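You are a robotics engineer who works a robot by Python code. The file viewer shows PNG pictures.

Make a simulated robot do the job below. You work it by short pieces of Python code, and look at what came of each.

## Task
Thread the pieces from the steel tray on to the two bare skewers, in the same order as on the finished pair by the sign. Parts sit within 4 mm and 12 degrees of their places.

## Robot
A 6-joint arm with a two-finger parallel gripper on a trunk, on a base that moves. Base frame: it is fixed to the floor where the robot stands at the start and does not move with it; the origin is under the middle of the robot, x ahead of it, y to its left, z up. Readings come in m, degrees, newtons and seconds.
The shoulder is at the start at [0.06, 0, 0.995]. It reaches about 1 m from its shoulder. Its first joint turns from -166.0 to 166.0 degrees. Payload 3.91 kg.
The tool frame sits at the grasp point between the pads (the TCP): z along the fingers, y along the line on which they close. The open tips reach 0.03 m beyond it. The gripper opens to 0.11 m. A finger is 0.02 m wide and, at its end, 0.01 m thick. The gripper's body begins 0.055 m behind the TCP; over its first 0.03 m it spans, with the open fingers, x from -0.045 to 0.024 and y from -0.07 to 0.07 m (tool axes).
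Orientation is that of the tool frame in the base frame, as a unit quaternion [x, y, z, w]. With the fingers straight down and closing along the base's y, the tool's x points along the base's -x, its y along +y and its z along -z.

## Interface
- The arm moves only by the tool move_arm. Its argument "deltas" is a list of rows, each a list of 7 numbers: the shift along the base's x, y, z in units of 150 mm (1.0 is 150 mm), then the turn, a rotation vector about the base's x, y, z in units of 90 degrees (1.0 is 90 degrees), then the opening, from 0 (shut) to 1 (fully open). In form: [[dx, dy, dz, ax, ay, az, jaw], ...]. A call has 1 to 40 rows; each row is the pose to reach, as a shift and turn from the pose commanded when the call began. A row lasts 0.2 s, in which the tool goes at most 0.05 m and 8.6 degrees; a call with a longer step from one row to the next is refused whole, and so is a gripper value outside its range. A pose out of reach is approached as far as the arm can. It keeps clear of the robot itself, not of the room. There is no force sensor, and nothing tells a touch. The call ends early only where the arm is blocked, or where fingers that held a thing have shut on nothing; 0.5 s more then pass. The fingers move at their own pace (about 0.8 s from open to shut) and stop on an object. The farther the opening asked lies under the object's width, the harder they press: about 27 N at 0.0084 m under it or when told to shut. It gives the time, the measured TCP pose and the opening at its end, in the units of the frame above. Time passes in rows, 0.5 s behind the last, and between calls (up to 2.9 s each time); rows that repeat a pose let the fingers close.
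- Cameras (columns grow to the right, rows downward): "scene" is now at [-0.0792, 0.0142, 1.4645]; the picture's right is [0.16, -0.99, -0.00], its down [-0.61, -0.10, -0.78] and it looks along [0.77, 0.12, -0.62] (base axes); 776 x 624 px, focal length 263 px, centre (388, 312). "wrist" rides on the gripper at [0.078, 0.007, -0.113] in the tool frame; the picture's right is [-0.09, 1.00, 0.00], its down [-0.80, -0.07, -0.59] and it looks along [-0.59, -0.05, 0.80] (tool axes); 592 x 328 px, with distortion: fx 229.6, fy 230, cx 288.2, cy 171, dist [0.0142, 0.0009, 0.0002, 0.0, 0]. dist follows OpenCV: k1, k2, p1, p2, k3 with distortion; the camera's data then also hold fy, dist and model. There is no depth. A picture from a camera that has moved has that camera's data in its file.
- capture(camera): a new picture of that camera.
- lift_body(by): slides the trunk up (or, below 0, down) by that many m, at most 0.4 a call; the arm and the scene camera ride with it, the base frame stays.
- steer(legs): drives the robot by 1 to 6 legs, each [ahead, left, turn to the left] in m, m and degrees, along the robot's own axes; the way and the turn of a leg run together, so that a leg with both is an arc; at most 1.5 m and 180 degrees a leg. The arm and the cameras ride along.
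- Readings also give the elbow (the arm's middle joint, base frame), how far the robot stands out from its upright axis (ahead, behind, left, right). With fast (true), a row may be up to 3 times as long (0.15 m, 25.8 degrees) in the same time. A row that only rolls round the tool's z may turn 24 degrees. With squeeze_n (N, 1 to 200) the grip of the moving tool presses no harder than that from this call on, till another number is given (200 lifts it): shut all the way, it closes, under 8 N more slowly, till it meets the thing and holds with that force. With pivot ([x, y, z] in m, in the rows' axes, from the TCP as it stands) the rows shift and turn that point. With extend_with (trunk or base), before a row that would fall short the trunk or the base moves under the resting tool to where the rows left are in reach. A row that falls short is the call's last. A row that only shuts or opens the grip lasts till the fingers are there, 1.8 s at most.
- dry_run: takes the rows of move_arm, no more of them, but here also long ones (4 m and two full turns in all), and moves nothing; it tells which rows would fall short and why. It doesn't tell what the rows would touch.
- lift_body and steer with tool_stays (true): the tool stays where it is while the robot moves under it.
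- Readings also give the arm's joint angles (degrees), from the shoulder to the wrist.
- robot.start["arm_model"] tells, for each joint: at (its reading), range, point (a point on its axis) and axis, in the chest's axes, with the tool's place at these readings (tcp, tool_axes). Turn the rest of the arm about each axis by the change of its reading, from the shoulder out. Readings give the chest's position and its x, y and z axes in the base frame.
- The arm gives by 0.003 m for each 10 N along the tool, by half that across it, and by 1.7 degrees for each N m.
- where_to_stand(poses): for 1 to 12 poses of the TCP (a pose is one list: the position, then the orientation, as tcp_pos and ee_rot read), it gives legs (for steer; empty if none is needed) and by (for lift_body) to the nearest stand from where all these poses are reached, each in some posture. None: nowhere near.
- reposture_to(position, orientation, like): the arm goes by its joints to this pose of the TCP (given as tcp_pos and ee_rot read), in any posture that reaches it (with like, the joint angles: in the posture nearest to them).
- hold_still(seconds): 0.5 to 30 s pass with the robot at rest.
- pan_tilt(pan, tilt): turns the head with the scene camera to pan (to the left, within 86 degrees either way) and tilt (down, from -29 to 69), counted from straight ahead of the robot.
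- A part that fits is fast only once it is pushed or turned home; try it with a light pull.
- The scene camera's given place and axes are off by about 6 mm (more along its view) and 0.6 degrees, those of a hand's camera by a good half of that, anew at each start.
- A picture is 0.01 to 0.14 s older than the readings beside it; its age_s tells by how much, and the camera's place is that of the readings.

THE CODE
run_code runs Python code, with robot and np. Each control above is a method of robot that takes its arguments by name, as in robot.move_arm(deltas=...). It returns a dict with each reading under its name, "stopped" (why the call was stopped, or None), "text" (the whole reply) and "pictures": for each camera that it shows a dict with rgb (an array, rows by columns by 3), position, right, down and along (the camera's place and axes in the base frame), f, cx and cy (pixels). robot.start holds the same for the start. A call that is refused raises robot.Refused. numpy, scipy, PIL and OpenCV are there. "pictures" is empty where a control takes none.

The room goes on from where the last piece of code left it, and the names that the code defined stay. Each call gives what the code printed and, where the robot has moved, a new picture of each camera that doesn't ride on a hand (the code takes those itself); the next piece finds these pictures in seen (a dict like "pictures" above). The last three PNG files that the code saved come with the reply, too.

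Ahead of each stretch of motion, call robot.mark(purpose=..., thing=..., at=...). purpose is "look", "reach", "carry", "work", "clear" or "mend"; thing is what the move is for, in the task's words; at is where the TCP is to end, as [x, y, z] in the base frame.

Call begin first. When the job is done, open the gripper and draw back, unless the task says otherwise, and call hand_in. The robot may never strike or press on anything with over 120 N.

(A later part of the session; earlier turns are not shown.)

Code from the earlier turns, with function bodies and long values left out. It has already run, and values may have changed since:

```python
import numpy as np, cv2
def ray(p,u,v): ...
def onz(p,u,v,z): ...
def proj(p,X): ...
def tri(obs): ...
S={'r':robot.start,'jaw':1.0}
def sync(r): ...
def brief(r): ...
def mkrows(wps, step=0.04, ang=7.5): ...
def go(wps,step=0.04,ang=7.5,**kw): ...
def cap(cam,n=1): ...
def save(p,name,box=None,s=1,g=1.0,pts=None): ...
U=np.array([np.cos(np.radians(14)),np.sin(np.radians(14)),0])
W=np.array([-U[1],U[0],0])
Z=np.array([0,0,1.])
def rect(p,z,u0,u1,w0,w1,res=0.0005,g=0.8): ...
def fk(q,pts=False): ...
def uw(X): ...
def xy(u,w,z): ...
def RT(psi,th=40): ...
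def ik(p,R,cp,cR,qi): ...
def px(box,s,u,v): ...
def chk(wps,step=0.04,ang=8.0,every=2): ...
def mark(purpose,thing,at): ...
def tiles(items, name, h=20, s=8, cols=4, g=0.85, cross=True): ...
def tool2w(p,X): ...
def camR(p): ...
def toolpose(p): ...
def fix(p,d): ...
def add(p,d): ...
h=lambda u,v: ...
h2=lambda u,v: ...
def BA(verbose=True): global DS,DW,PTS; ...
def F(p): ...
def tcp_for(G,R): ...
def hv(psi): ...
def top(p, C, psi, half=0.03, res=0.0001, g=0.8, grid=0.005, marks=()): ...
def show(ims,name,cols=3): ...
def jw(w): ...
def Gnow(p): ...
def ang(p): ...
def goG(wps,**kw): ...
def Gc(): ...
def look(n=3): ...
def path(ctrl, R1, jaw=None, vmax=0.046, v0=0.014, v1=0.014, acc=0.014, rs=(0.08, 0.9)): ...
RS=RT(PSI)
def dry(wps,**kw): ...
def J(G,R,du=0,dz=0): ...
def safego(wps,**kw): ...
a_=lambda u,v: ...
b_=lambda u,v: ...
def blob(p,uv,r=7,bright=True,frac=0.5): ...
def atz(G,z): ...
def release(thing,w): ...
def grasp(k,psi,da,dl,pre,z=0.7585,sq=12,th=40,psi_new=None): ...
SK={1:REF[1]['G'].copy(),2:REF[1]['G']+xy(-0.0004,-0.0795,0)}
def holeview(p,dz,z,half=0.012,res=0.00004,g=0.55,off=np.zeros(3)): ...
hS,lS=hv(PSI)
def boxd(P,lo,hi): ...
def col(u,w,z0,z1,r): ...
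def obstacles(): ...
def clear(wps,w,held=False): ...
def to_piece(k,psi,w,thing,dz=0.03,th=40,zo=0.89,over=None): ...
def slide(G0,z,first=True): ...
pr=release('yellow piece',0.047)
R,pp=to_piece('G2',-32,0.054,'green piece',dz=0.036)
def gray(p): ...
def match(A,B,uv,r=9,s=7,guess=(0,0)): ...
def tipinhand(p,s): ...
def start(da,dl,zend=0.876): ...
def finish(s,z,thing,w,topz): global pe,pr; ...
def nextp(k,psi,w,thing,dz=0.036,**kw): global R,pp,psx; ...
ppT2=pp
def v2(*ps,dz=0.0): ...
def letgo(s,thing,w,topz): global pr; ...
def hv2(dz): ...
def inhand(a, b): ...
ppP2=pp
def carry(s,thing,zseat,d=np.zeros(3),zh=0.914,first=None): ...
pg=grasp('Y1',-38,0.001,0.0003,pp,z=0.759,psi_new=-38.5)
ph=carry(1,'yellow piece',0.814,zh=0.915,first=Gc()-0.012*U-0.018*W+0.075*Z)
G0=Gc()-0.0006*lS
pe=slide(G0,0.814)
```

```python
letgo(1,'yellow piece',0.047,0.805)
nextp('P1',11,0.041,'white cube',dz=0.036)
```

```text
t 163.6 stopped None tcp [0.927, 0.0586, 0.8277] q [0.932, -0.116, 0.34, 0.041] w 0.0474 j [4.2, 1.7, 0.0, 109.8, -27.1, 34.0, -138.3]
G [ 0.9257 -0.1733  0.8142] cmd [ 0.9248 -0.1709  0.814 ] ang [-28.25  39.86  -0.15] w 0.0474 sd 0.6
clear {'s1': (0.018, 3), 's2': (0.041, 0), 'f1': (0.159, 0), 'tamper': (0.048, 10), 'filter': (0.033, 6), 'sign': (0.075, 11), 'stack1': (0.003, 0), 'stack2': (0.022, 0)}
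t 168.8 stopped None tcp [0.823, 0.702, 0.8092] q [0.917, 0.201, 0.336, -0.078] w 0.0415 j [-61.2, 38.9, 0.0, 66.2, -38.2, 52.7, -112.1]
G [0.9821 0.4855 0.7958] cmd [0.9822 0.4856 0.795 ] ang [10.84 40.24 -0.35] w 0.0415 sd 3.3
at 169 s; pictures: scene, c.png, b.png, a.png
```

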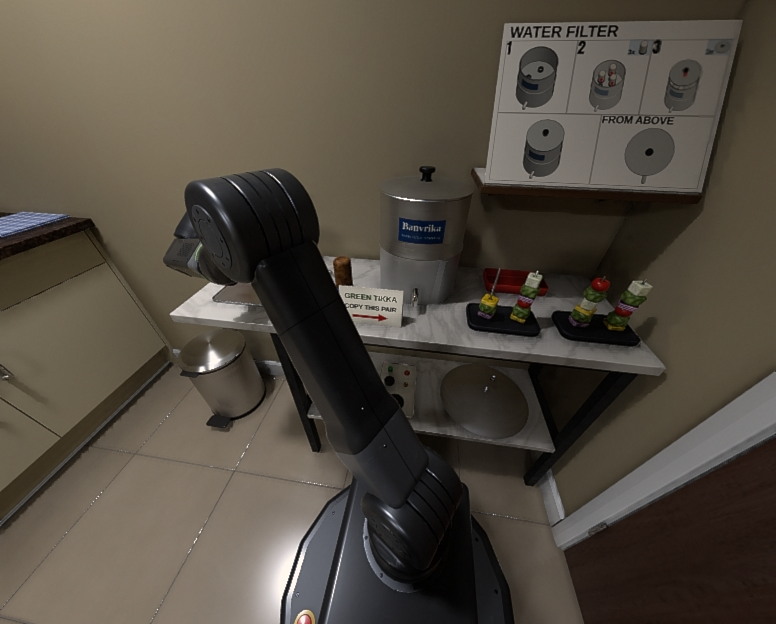

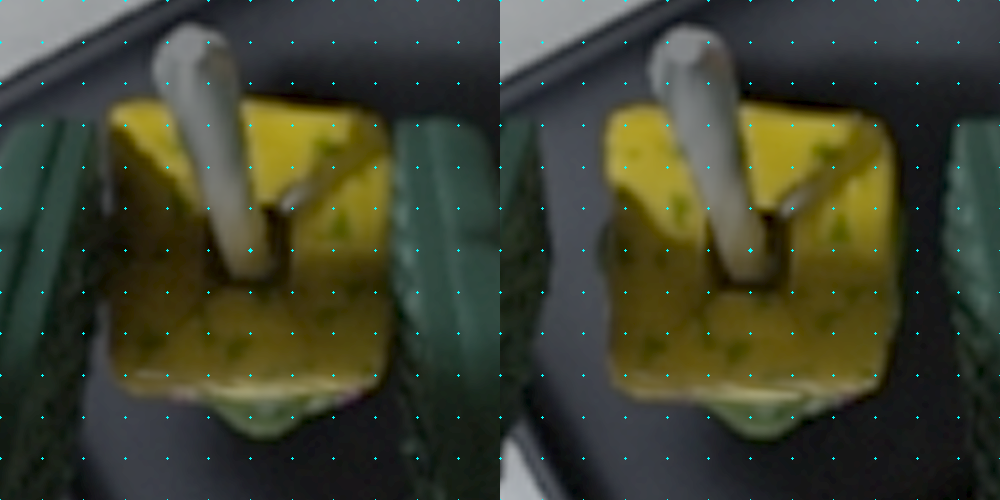

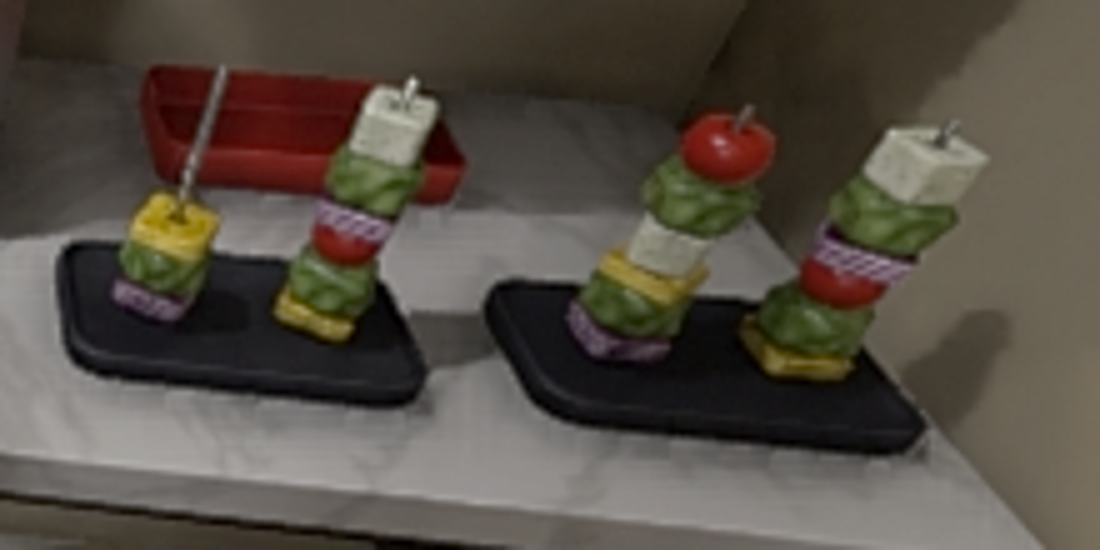

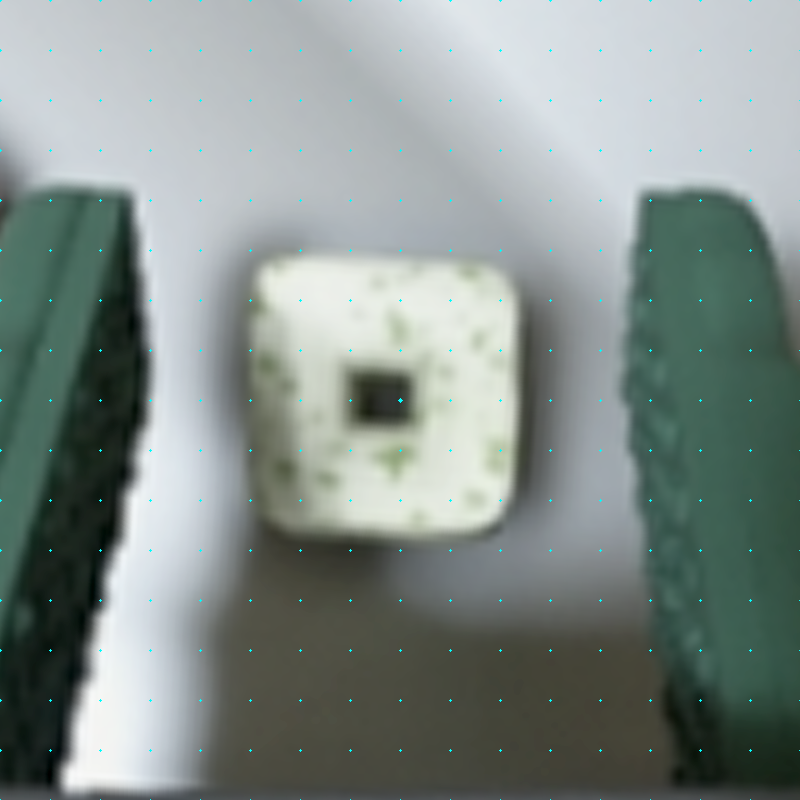

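```python
pg=grasp('P1',11,0.0006,0.0016,pp,z=0.7615,psi_new=10.5)
assert 0.024<pg['w']<0.030
SK[1]=SK[1]-0.0002*lS
ph=carry(1,'white cube',0.827,zh=0.917)
t=tipinhand(ph,1);hv2(-0.008)
```

```text
t 171.0 stopped None tcp [0.8226, 0.7043, 0.7762] q [0.919, 0.197, 0.334, -0.073] w 0.0268 j [-61.1, 40.8, 0.0, 68.8, -40.3, 49.8, -108.4]
G [0.9836 0.4856 0.7616] cmd [0.9826 0.4872 0.7615] ang [10.24 40.02 -0.04] w 0.0268 sd 2.5
clear {'s1': (0.008, 19), 's2': (0.054, 19), 'f1': (0.171, 19), 'tamper': (0.043, 9), 'filter': (0.033, 14), 'sign': (0.082, 9), 'stack1': (0.093, 19), 'stack2': (0.039, 19)}
t 176.1 stopped None tcp [0.9269, 0.0589, 0.9325] q [0.932, -0.115, 0.341, 0.041] w 0.0267 j [3.5, -2.7, 0.0, 95.1, -19.7, 51.6, -148.4]
G [ 0.9255 -0.1727  0.9174] cmd [ 0.925  -0.1706  0.917 ] ang [-28.13  40.18  -0.1 ] w 0.0267 sd 2.7
n 7 rms 0.11 tip in hand mm [  0.3   0.3 -27.5] holder shift px [(array([-3.,  0.]), 0.64), (array([-0.6, -0.3]), 0.99)]
at 176 s; pictures: scene, a.png
```

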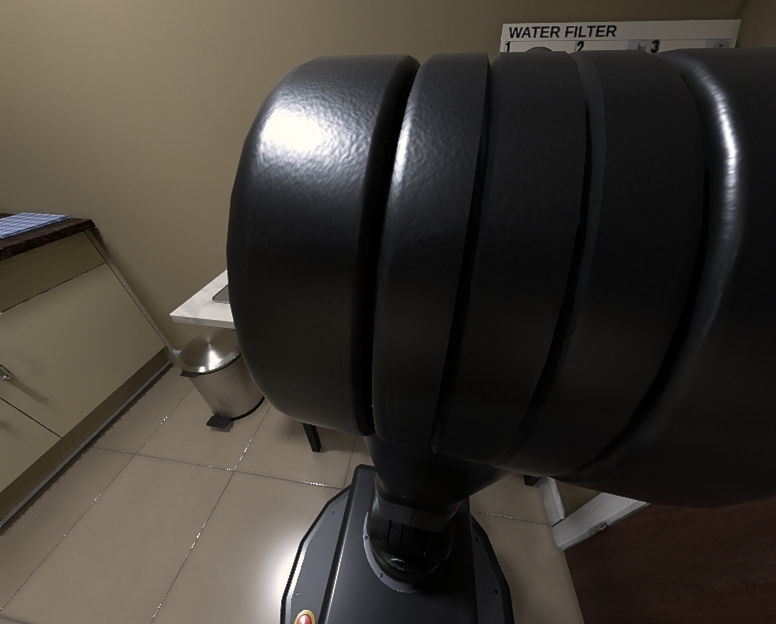

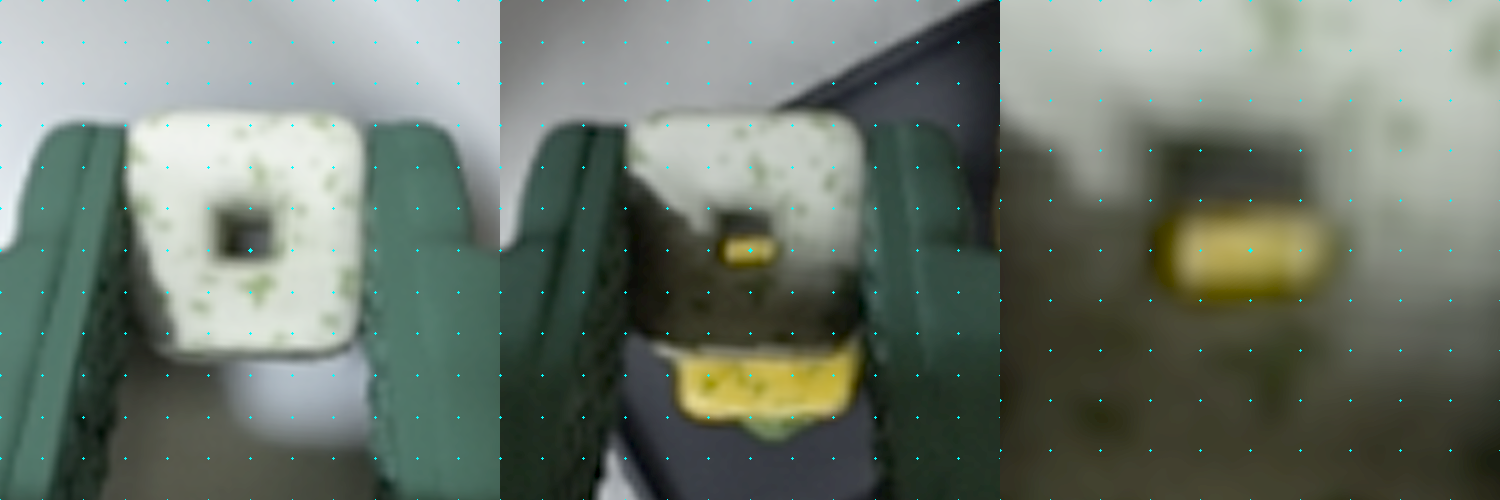

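```python
G0=Gc()-0.0004*hS+0.0003*lS
pe=slide(G0,0.8275);print(inhand(ph,pe));v2(ph,pe,dz=0)
```

```text
t 178.1 stopped None tcp [0.9259, 0.0598, 0.8426] q [0.932, -0.116, 0.341, 0.041] w 0.0267 j [3.9, 0.6, 0.0, 108.2, -26.0, 36.3, -139.8]
G [ 0.925  -0.1709  0.8284] cmd [ 0.9248 -0.1701  0.8275] ang [-28.11  40.19  -0.06] w 0.0267 sd 1.9
[(array([-0.2,  0.3]), 0.94), (array([ 0.8, -0.2]), 0.59), (array([ 0.5, -1.2]), 0.78)]
at 178 s; pictures: scene, a.png
```

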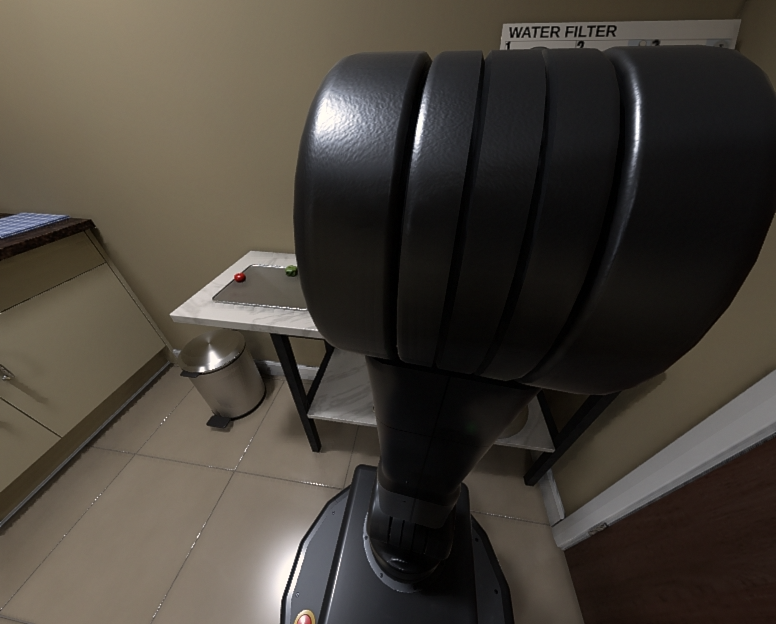

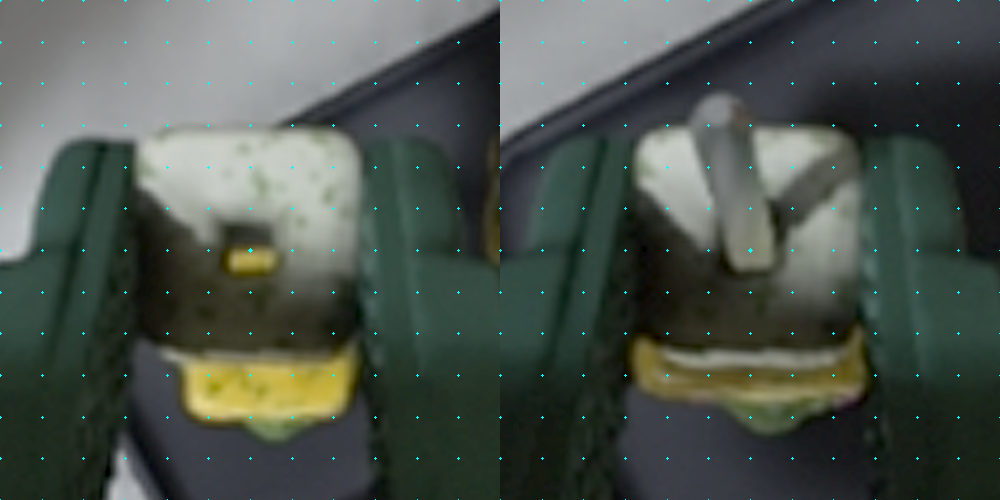

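```python
letgo(1,'white cube',0.054,0.83)
nextp('G1',-10,0.054,'green piece')
```

```text
t 179.1 stopped None tcp [0.926, 0.0597, 0.8424] q [0.932, -0.116, 0.341, 0.041] w 0.0546 j [3.9, 0.7, 0.0, 108.2, -26.0, 36.2, -139.8]
G [ 0.925  -0.1711  0.8282] cmd [ 0.9248 -0.1701  0.8275] ang [-28.12  40.18  -0.07] w 0.0546 sd 3.5
clear {'s1': (0.023, 2), 's2': (0.039, 0), 'f1': (0.156, 0), 'tamper': (0.043, 10), 'filter': (0.031, 5), 'sign': (0.075, 10), 'stack1': (0.006, 0), 'stack2': (0.02, 0)}
t 184.0 stopped None tcp [0.9102, 0.6486, 0.8105] q [0.939, 0.03, 0.343, -0.013] w 0.0546 j [-54.0, 42.2, 0.0, 61.0, -40.5, 62.9, -101.4]
G [1.0522 0.4071 0.7948] cmd [1.0533 0.4079 0.795 ] ang [-10.19  40.21  -0.16] w 0.0546 sd 4.0
at 184 s; pictures: scene, c.png, b.png, a.png
```

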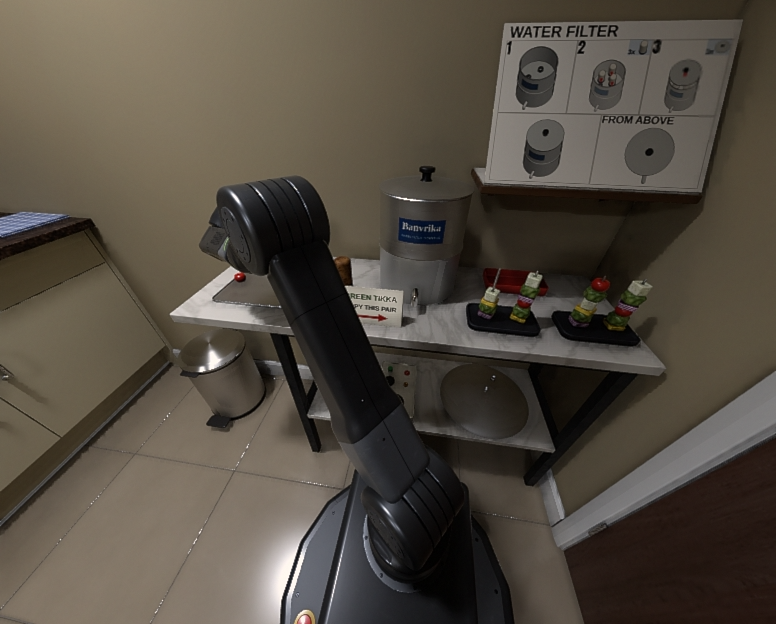

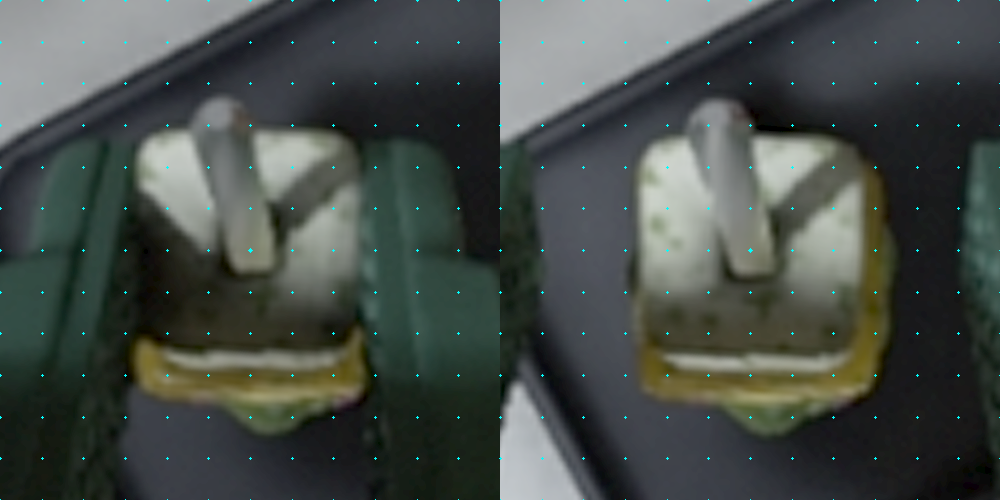

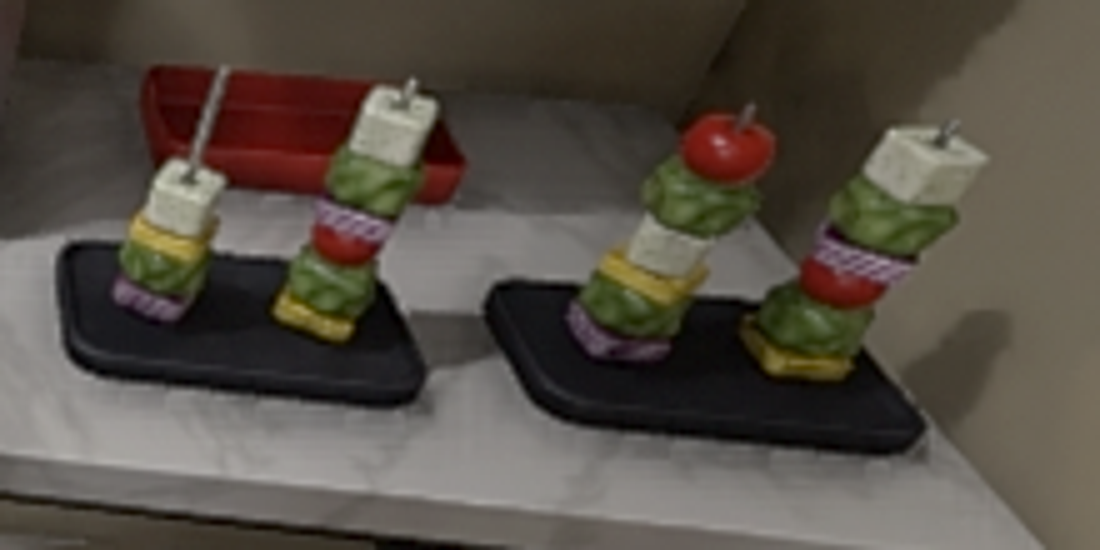

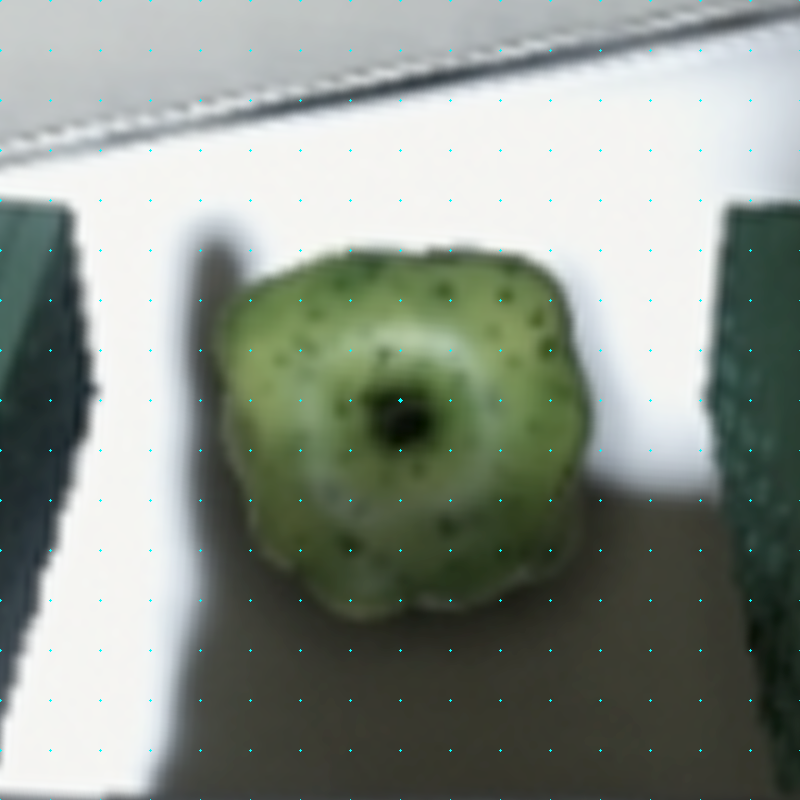

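```python
pg=grasp('G1',-10,-0.0009,0.0001,pp,z=0.7605,psi_new=-5)
show([top(pg,atz(Gnow(pg),Gnow(pg)[2]-0.006),-5,half=0.03,g=0.7)],'a.png')
assert 0.033<pg['w']<0.040
ph=carry(1,'green piece',0.85,zh=0.916)
t=tipinhand(ph,1);hv2(-0.006)
```

```text
t 186.6 stopped None tcp [0.9104, 0.6477, 0.7746] q [0.937, 0.073, 0.34, -0.028] w 0.0354 j [-53.2, 42.4, 0.0, 66.5, -41.4, 55.1, -102.2]
G [1.0537 0.4069 0.761 ] cmd [1.0534 0.409  0.7605] ang [-5.12 39.88 -0.22] w 0.0354 sd 1.4
clear {'s1': (0.007, 18), 's2': (0.052, 18), 'f1': (0.168, 18), 'tamper': (0.036, 7), 'filter': (0.033, 13), 'sign': (0.081, 8), 'stack1': (0.067, 18), 'stack2': (0.039, 18)}
t 190.9 stopped None tcp [0.9243, 0.0584, 0.9313] q [0.932, -0.118, 0.34, 0.041] w 0.0354 j [3.7, -2.9, 0.0, 95.2, -19.4, 51.8, -148.6]
G [ 0.9231 -0.1738  0.918 ] cmd [ 0.925  -0.1706  0.916 ] ang [-28.24  39.97  -0.09] w 0.0354 sd 2.6
n 7 rms 0.11 tip in hand mm [  1.6   1.7 -27. ] holder shift px [(array([-3.4,  0.3]), 0.59), (array([-0.5, -0. ]), 0.99)]
at 191 s; pictures: scene, a.png
```

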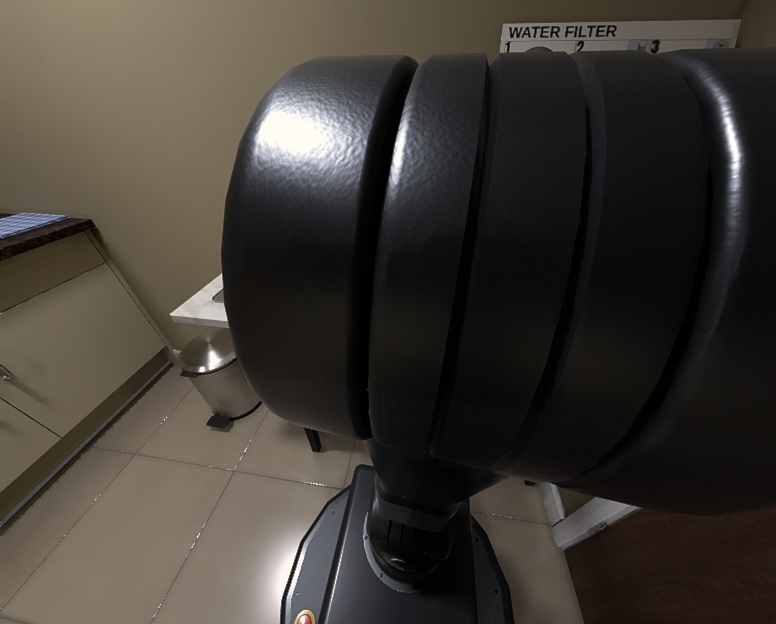

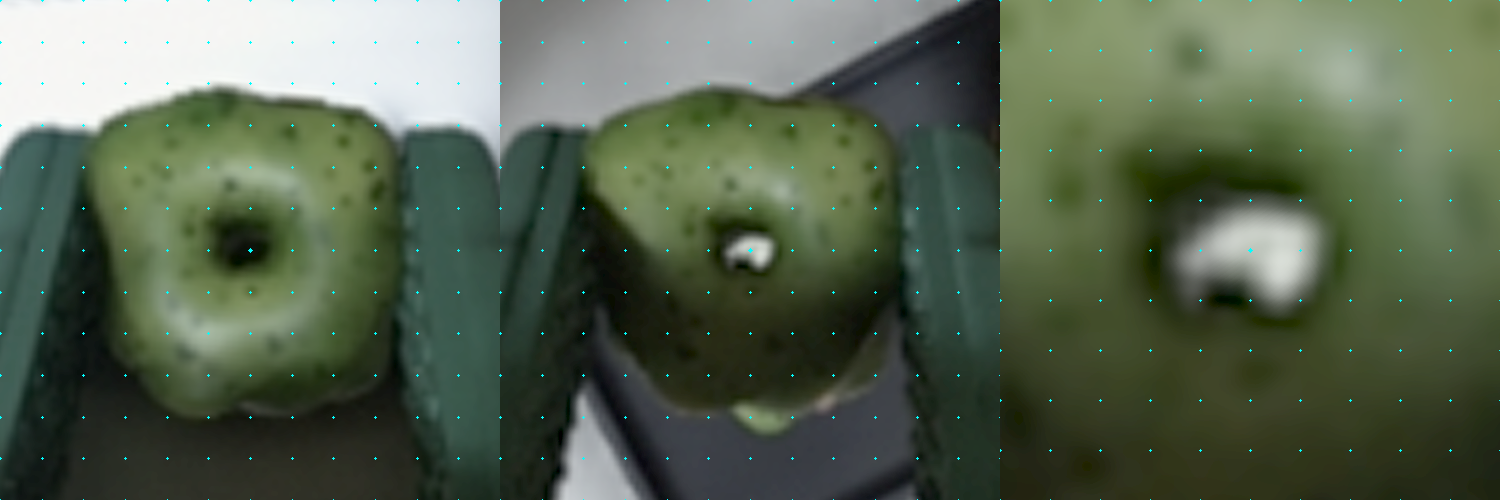

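```python
G0=Gc()+0.0011*hS+0.0012*lS
goG([(G0-0.002*Z,RS,None),(G0-0.018*Z,RS,None,0.0055),(atz(G0,0.8595),RS,None,0.02),(atz(G0,0.8495),RS,None,0.006)]);pe=look()
print(inhand(ph,pe));v2(ph,pe,dz=0)
show([top(p,PTS['T1'],0,half=0.05,res=0.0002) for p in (ppP2,ppT2)],'b.png')
for ps_ in (0,-20,-30,20,30): print(ps_,J(atz(PTS['T1'],0.76),RT(ps_)),J(atz(PTS['T1'],0.80),RT(ps_)))
```

```text
t 193.6 stopped None tcp [0.9267, 0.0602, 0.8632] q [0.932, -0.118, 0.34, 0.042] w 0.0354 j [3.7, -0.4, 0.0, 104.9, -23.7, 40.5, -142.4]
G [ 0.9257 -0.1717  0.8498] cmd [ 0.9266 -0.17    0.8495] ang [-28.26  39.99  -0.18] w 0.0354 sd 1.3
[(array([-0.5, -0.2]), 0.97), (array([0.3, 0.5]), 0.35), (array([-0.2,  0.2]), 0.95)]
0 (array([ -64.3,   51.9,    0. ,   49.2,  -39.6,   64.9, -103.2]), np.float64(0.0)) (array([ -64.4,   50.8,    0. ,   44.6,  -38.1,   69.4, -107. ]), np.float64(0.0))
-20 (array([-65.4,  60.1,   0. ,  33.6, -40. ,  84.1, -91.5]), np.float64(0.0)) (array([-65.4,  59.8,   0. ,  27.7, -39.8,  88.8, -95.4]), np.float64(0.0))
-30 (array([-65.4,  65.8,   0. ,  22.1, -39.9,  94.9, -87.5]), np.float64(0.0)) (array([-65.4,  66.7,   0. ,  13.8, -40.6, 100.4, -92.3]), np.float64(0.0))
20 (array([ -61.9,   46.4,    0. ,   58.6,  -34.6,   48.5, -121.2]), np.float64(0.0)) (array([ -62. ,   44.9,    0. ,   54.3,  -32.1,   53.4, -125.2]), np.float64(0.0))
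30 (array([ -60.3,   44.6,    0. ,   60.9,  -28.5,   42.2, -134.2]), np.float64(0.0)) (array([ -60.4,   43. ,    0. ,   56.6,  -25.9,   47.4, -137.9]), np.float64(0.0))
at 194 s; pictures: scene, a.png, b.png
```

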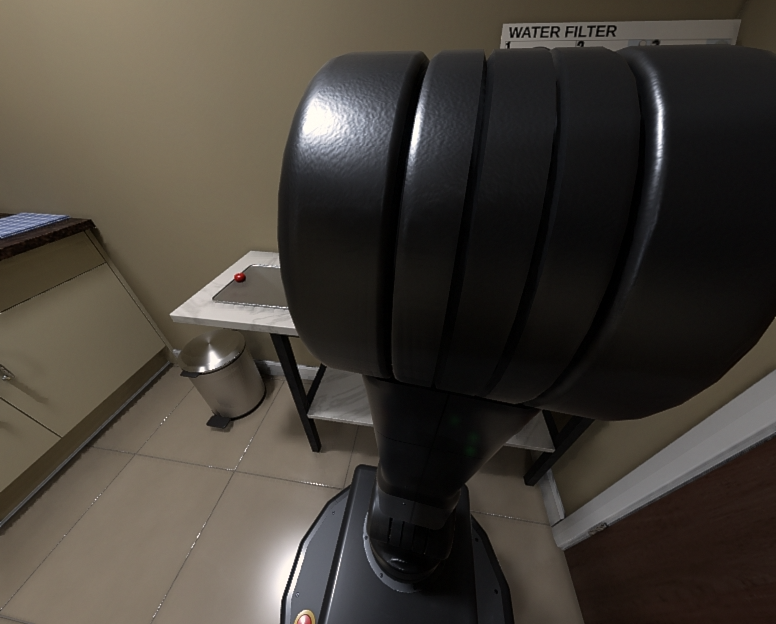

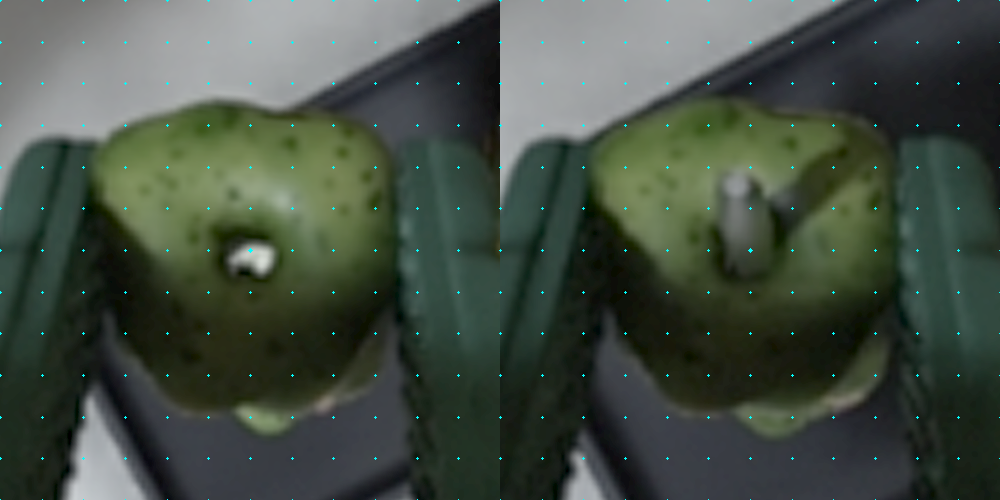

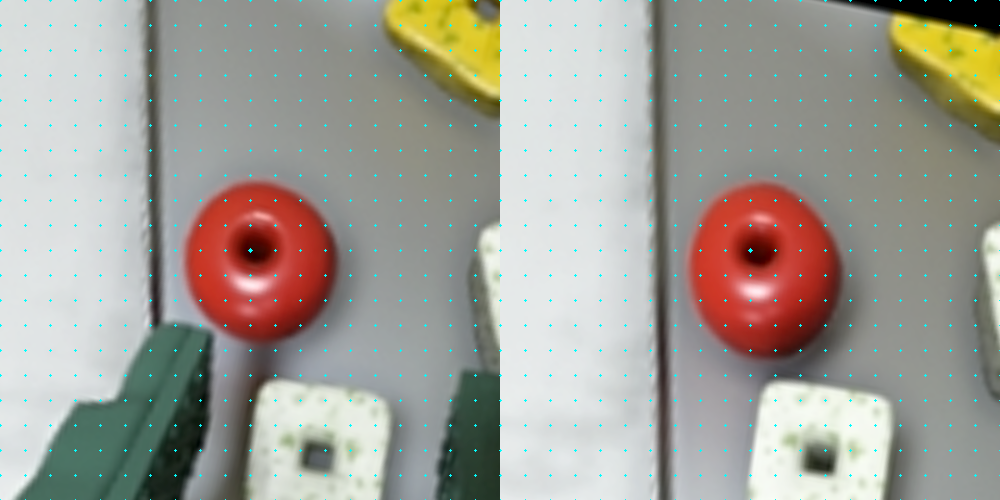

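```python
letgo(1,'green piece',0.052,0.856)
PTS['T1']=PTS['T1']-0.0012*W
nextp('T1',-3,0.041,'tomato')
```

```text
t 194.4 stopped None tcp [0.9269, 0.061, 0.8648] q [0.932, -0.118, 0.34, 0.042] w 0.0537 j [3.7, -0.4, 0.0, 104.8, -23.6, 40.6, -142.5]
G [ 0.9258 -0.1727  0.8498] cmd [ 0.9266 -0.17    0.8495] ang [-28.24  39.97  -0.2 ] w 0.0537 sd 4.6
clear {'s1': (0.019, 2), 's2': (0.039, 0), 'f1': (0.157, 0), 'tamper': (0.044, 9), 'filter': (0.031, 5), 'sign': (0.074, 10), 'stack1': (0.004, 0), 'stack2': (0.02, 0)}
t 199.1 stopped None tcp [0.816, 0.7654, 0.8107] q [0.935, 0.087, 0.342, -0.035] w 0.0436 j [-64.7, 51.2, 0.0, 44.7, -39.0, 70.9, -103.4]
G [0.9906 0.5454 0.7953] cmd [0.9899 0.5454 0.795 ] ang [-3.29 40.08 -0.31] w 0.0436 sd 3.2
at 199 s; pictures: scene, c.png, b.png, a.png
```

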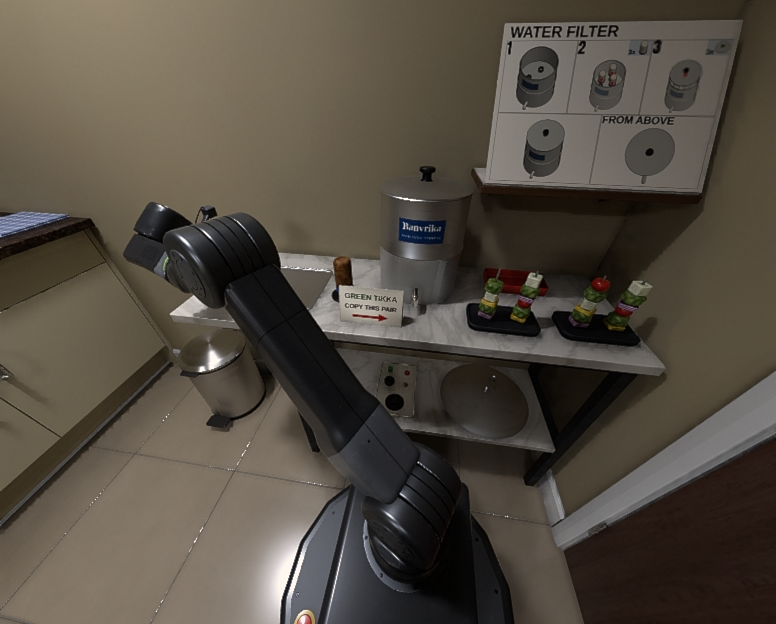

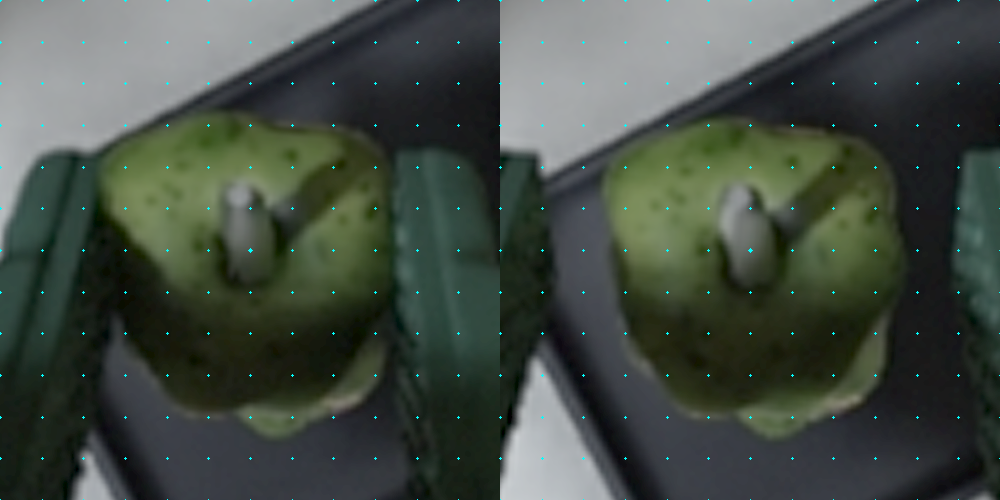

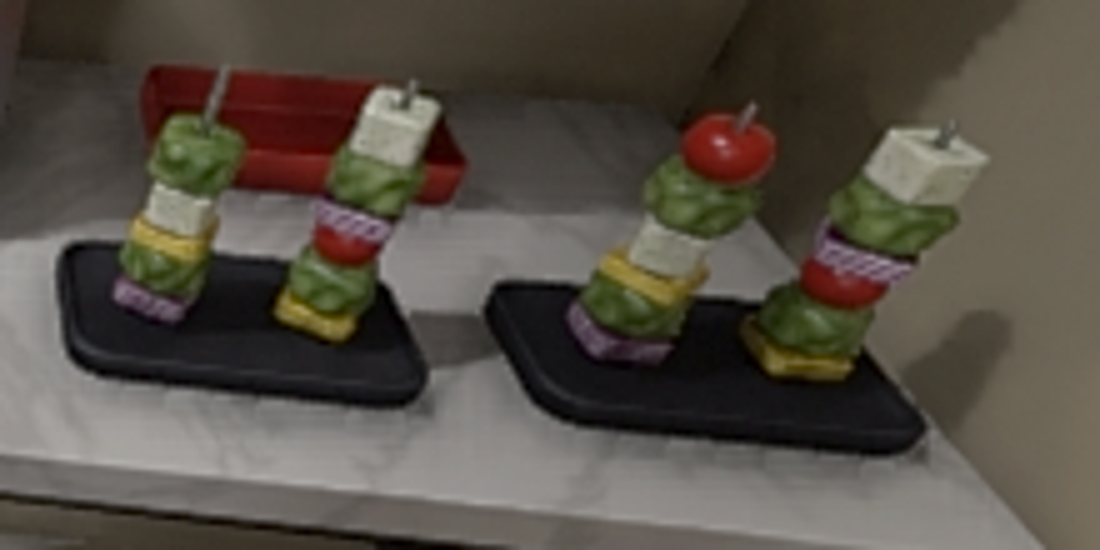

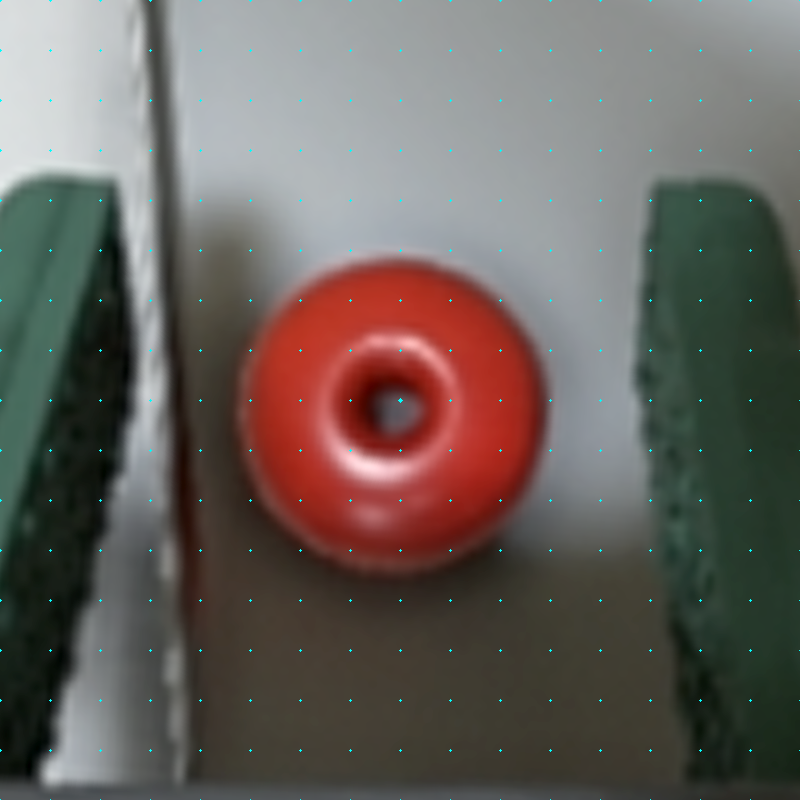

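```python
pg=grasp('T1',-3,0.0003,0.0007,pp,z=0.7635)
show([top(pg,atz(Gnow(pg),Gnow(pg)[2]-0.010),-3,half=0.03,g=0.7),holeview(pg,-0.010,None)],'a.png')
```

```text
t 201.9 stopped None tcp [0.8149, 0.7646, 0.7784] q [0.936, 0.087, 0.341, -0.033] w 0.0303 j [-64.7, 51.9, 0.0, 48.6, -40.0, 67.5, -100.4]
G [0.9897 0.543  0.7639] cmd [0.9896 0.546  0.7635] ang [-3.3  39.95 -0.1 ] w 0.0303 sd 6.4
at 202 s; pictures: scene, a.png
```

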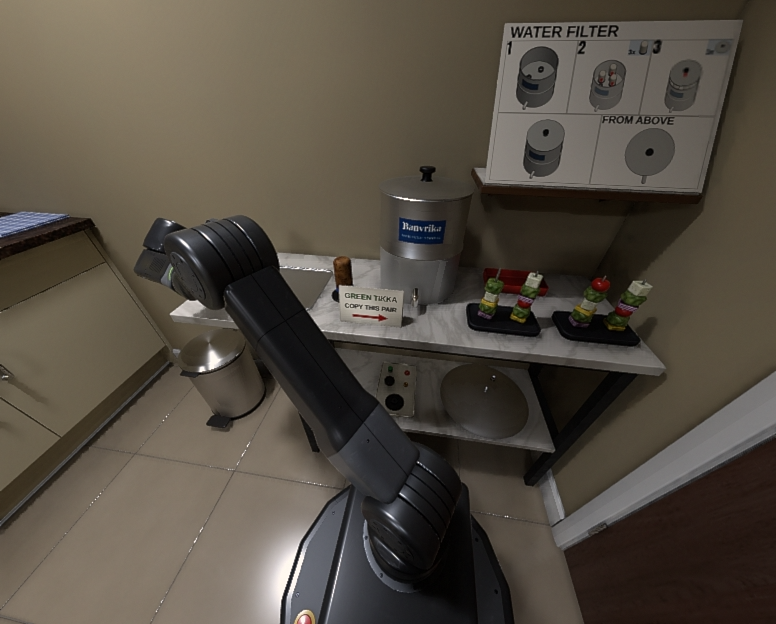

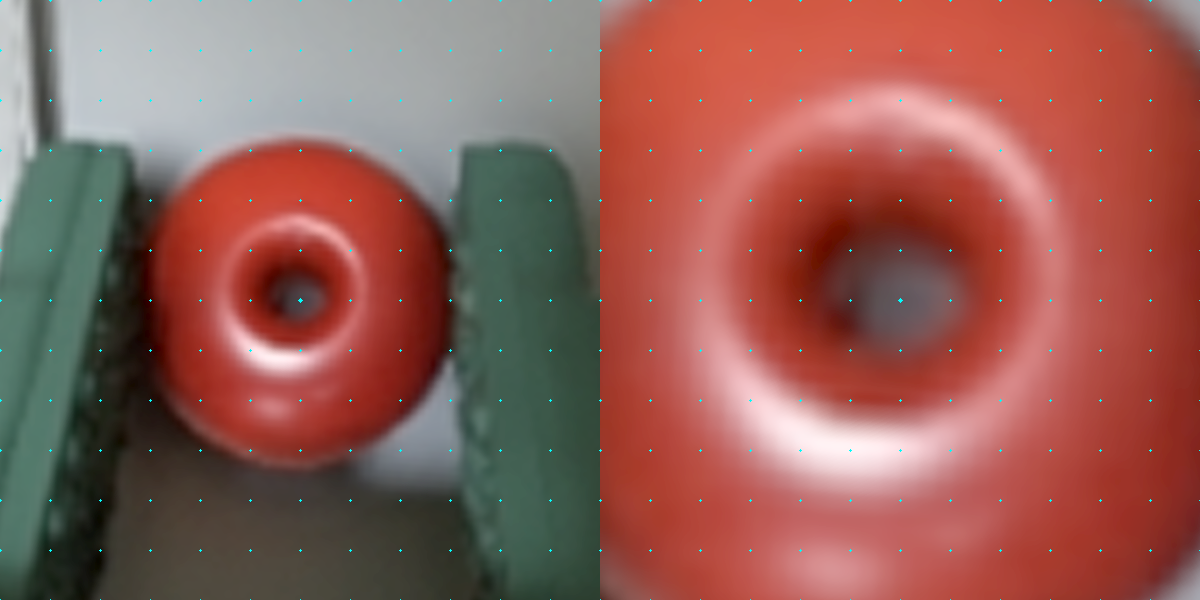

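```python
SK[1]=SK[1]+0.0003*hS+0.0004*lS
ph=carry(1,'tomato',0.876,zh=0.9185)
t=tipinhand(ph,1);hv2(-0.010)
```

```text
clear {'s1': (0.009, 20), 's2': (0.055, 20), 'f1': (0.171, 20), 'tamper': (0.043, 10), 'filter': (0.033, 15), 'sign': (0.082, 10), 'stack1': (0.044, 20), 'stack2': (0.04, 20)}
t 207.1 stopped None tcp [0.9263, 0.0598, 0.9332] q [0.932, -0.115, 0.34, 0.04] w 0.0303 j [3.4, -2.7, 0.0, 95.0, -19.6, 51.8, -148.4]
G [ 0.9261 -0.1727  0.9185] cmd [ 0.9255 -0.1704  0.9185] ang [-28.2   40.15  -0.18] w 0.0303 sd 1.7
n 7 rms 0.12 tip in hand mm [ -0.2  -0.5 -28.7] holder shift px [(array([-3.4,  0.1]), 0.67), (array([-0.7, -0.2]), 0.99)]
at 207 s; pictures: scene, a.png
```

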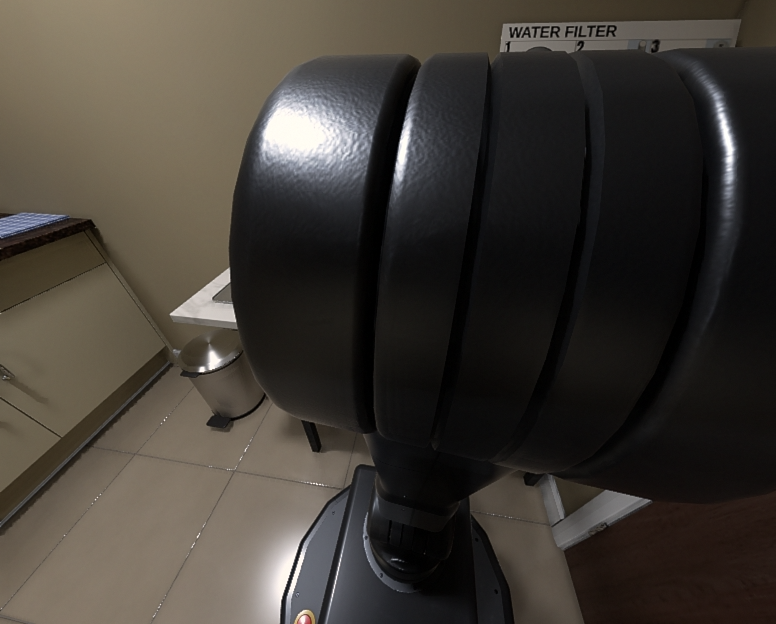

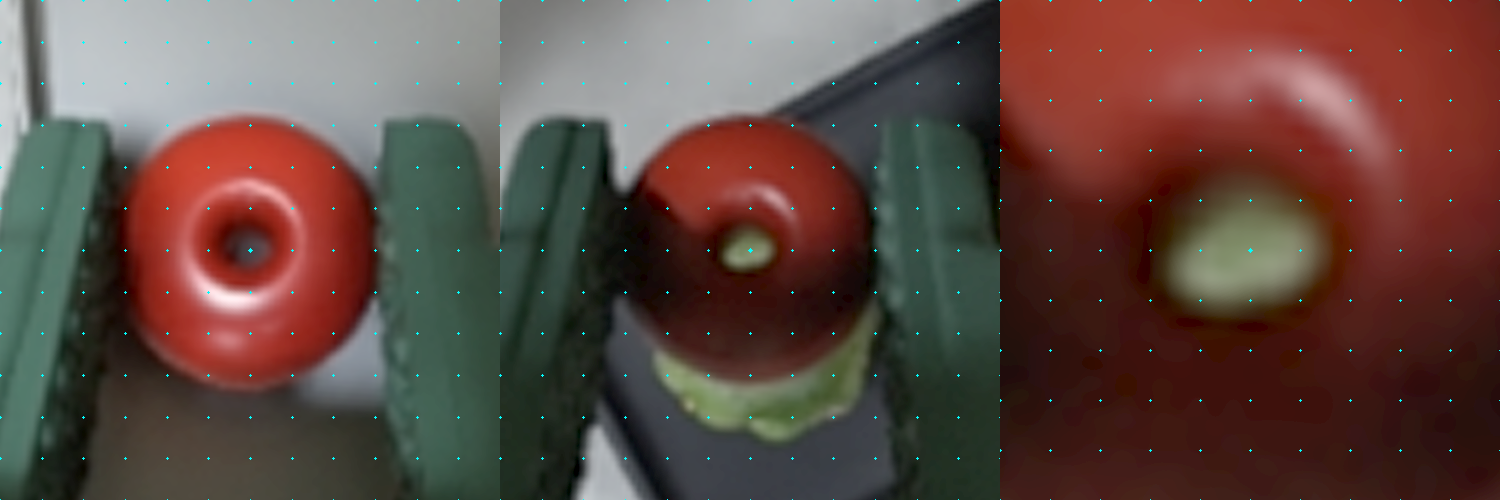

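```python
G0=Gc()-0.0004*hS-0.0003*lS
pe=slide(G0,0.8765);print(inhand(ph,pe));v2(ph,pe,dz=0)
```

```text
t 208.5 stopped None tcp [0.9268, 0.0605, 0.8914] q [0.932, -0.116, 0.34, 0.039] w 0.0303 j [3.6, -1.6, 0.0, 101.2, -21.7, 44.9, -145.2]
G [ 0.9257 -0.1733  0.8774] cmd [ 0.925  -0.1704  0.8765] ang [-28.2   40.23  -0.25] w 0.0303 sd 1.7
[(array([-1.3, -4. ]), 0.53), (array([0.2, 0.3]), 0.97), (array([-1.3, -1.7]), 0.87)]
at 209 s; pictures: scene, a.png
```

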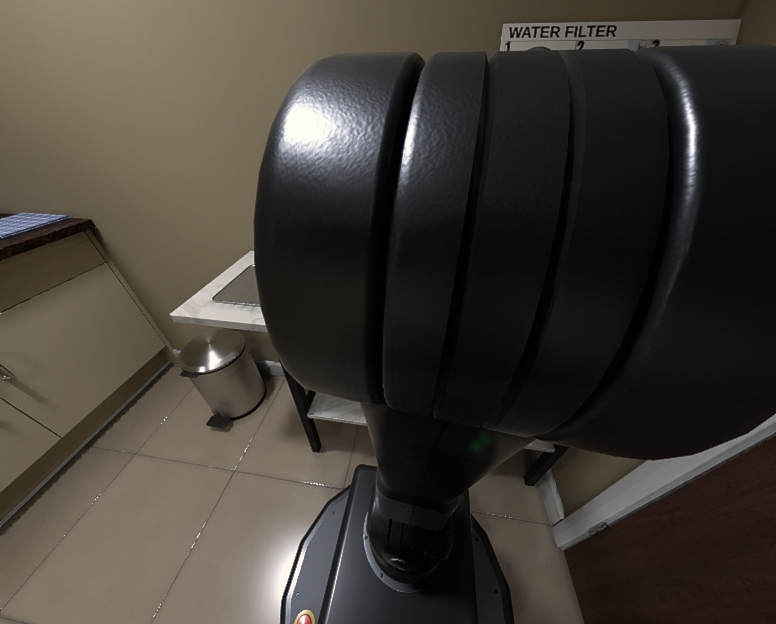

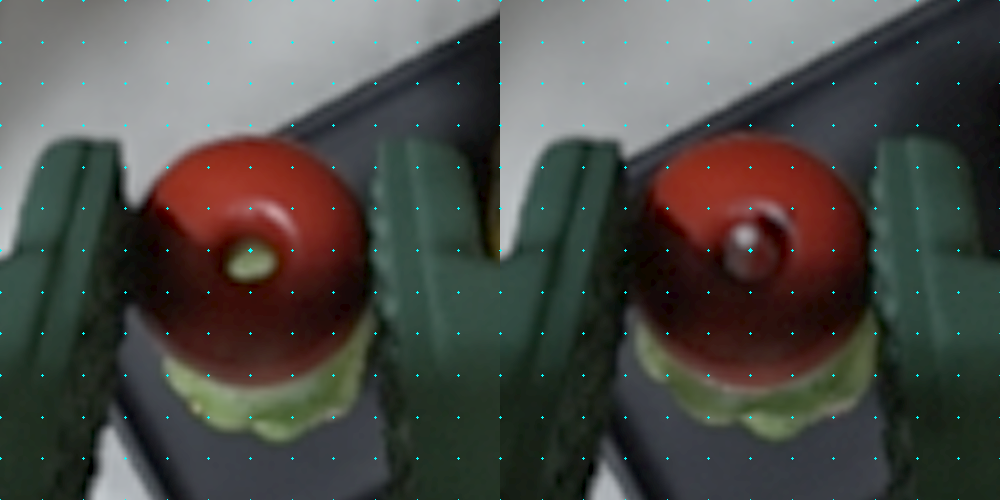

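```python
letgo(1,'tomato',0.054,0.88)
G=Gc();E=xy(0.89,0.30,0.95)
wp=path([atz(G-0.015*hS,0.94),xy(0.92,-0.05,0.93),E],RS,1.0,rs=(0.35,0.9))
c=clear(wp,0.054);assert min(v[0] for k,v in c.items() if k!='stack1')>0.015
mark('clear','tomato',tcp_for(E,RS));safego(wp)
psf=cap('scene',6);save(psf,'a.png',(455,255,675,365),6.5,0.7)
save(pr,'b.png',None,2.5,0.6)
```

```text
t 209.3 stopped None tcp [0.9266, 0.0608, 0.8912] q [0.932, -0.116, 0.34, 0.039] w 0.055 j [3.6, -1.6, 0.0, 101.2, -21.7, 44.9, -145.1]
G [ 0.9256 -0.173   0.8771] cmd [ 0.925  -0.1704  0.8765] ang [-28.21  40.21  -0.25] w 0.055 sd 2.6
clear {'s1': (0.021, 1), 's2': (0.039, 0), 'f1': (0.156, 0), 'tamper': (0.068, 9), 'filter': (0.032, 5), 'sign': (0.099, 7), 'stack1': (0.005, 0), 'stack2': (0.02, 0)}
t 213.0 stopped None tcp [0.7788, 0.5077, 0.9654] q [0.932, -0.117, 0.341, 0.041] w 0.1098 j [-64.0, 19.9, 0.0, 69.5, -40.2, 91.5, -88.7]
at 213 s; pictures: scene, c.png, a.png, b.png
```

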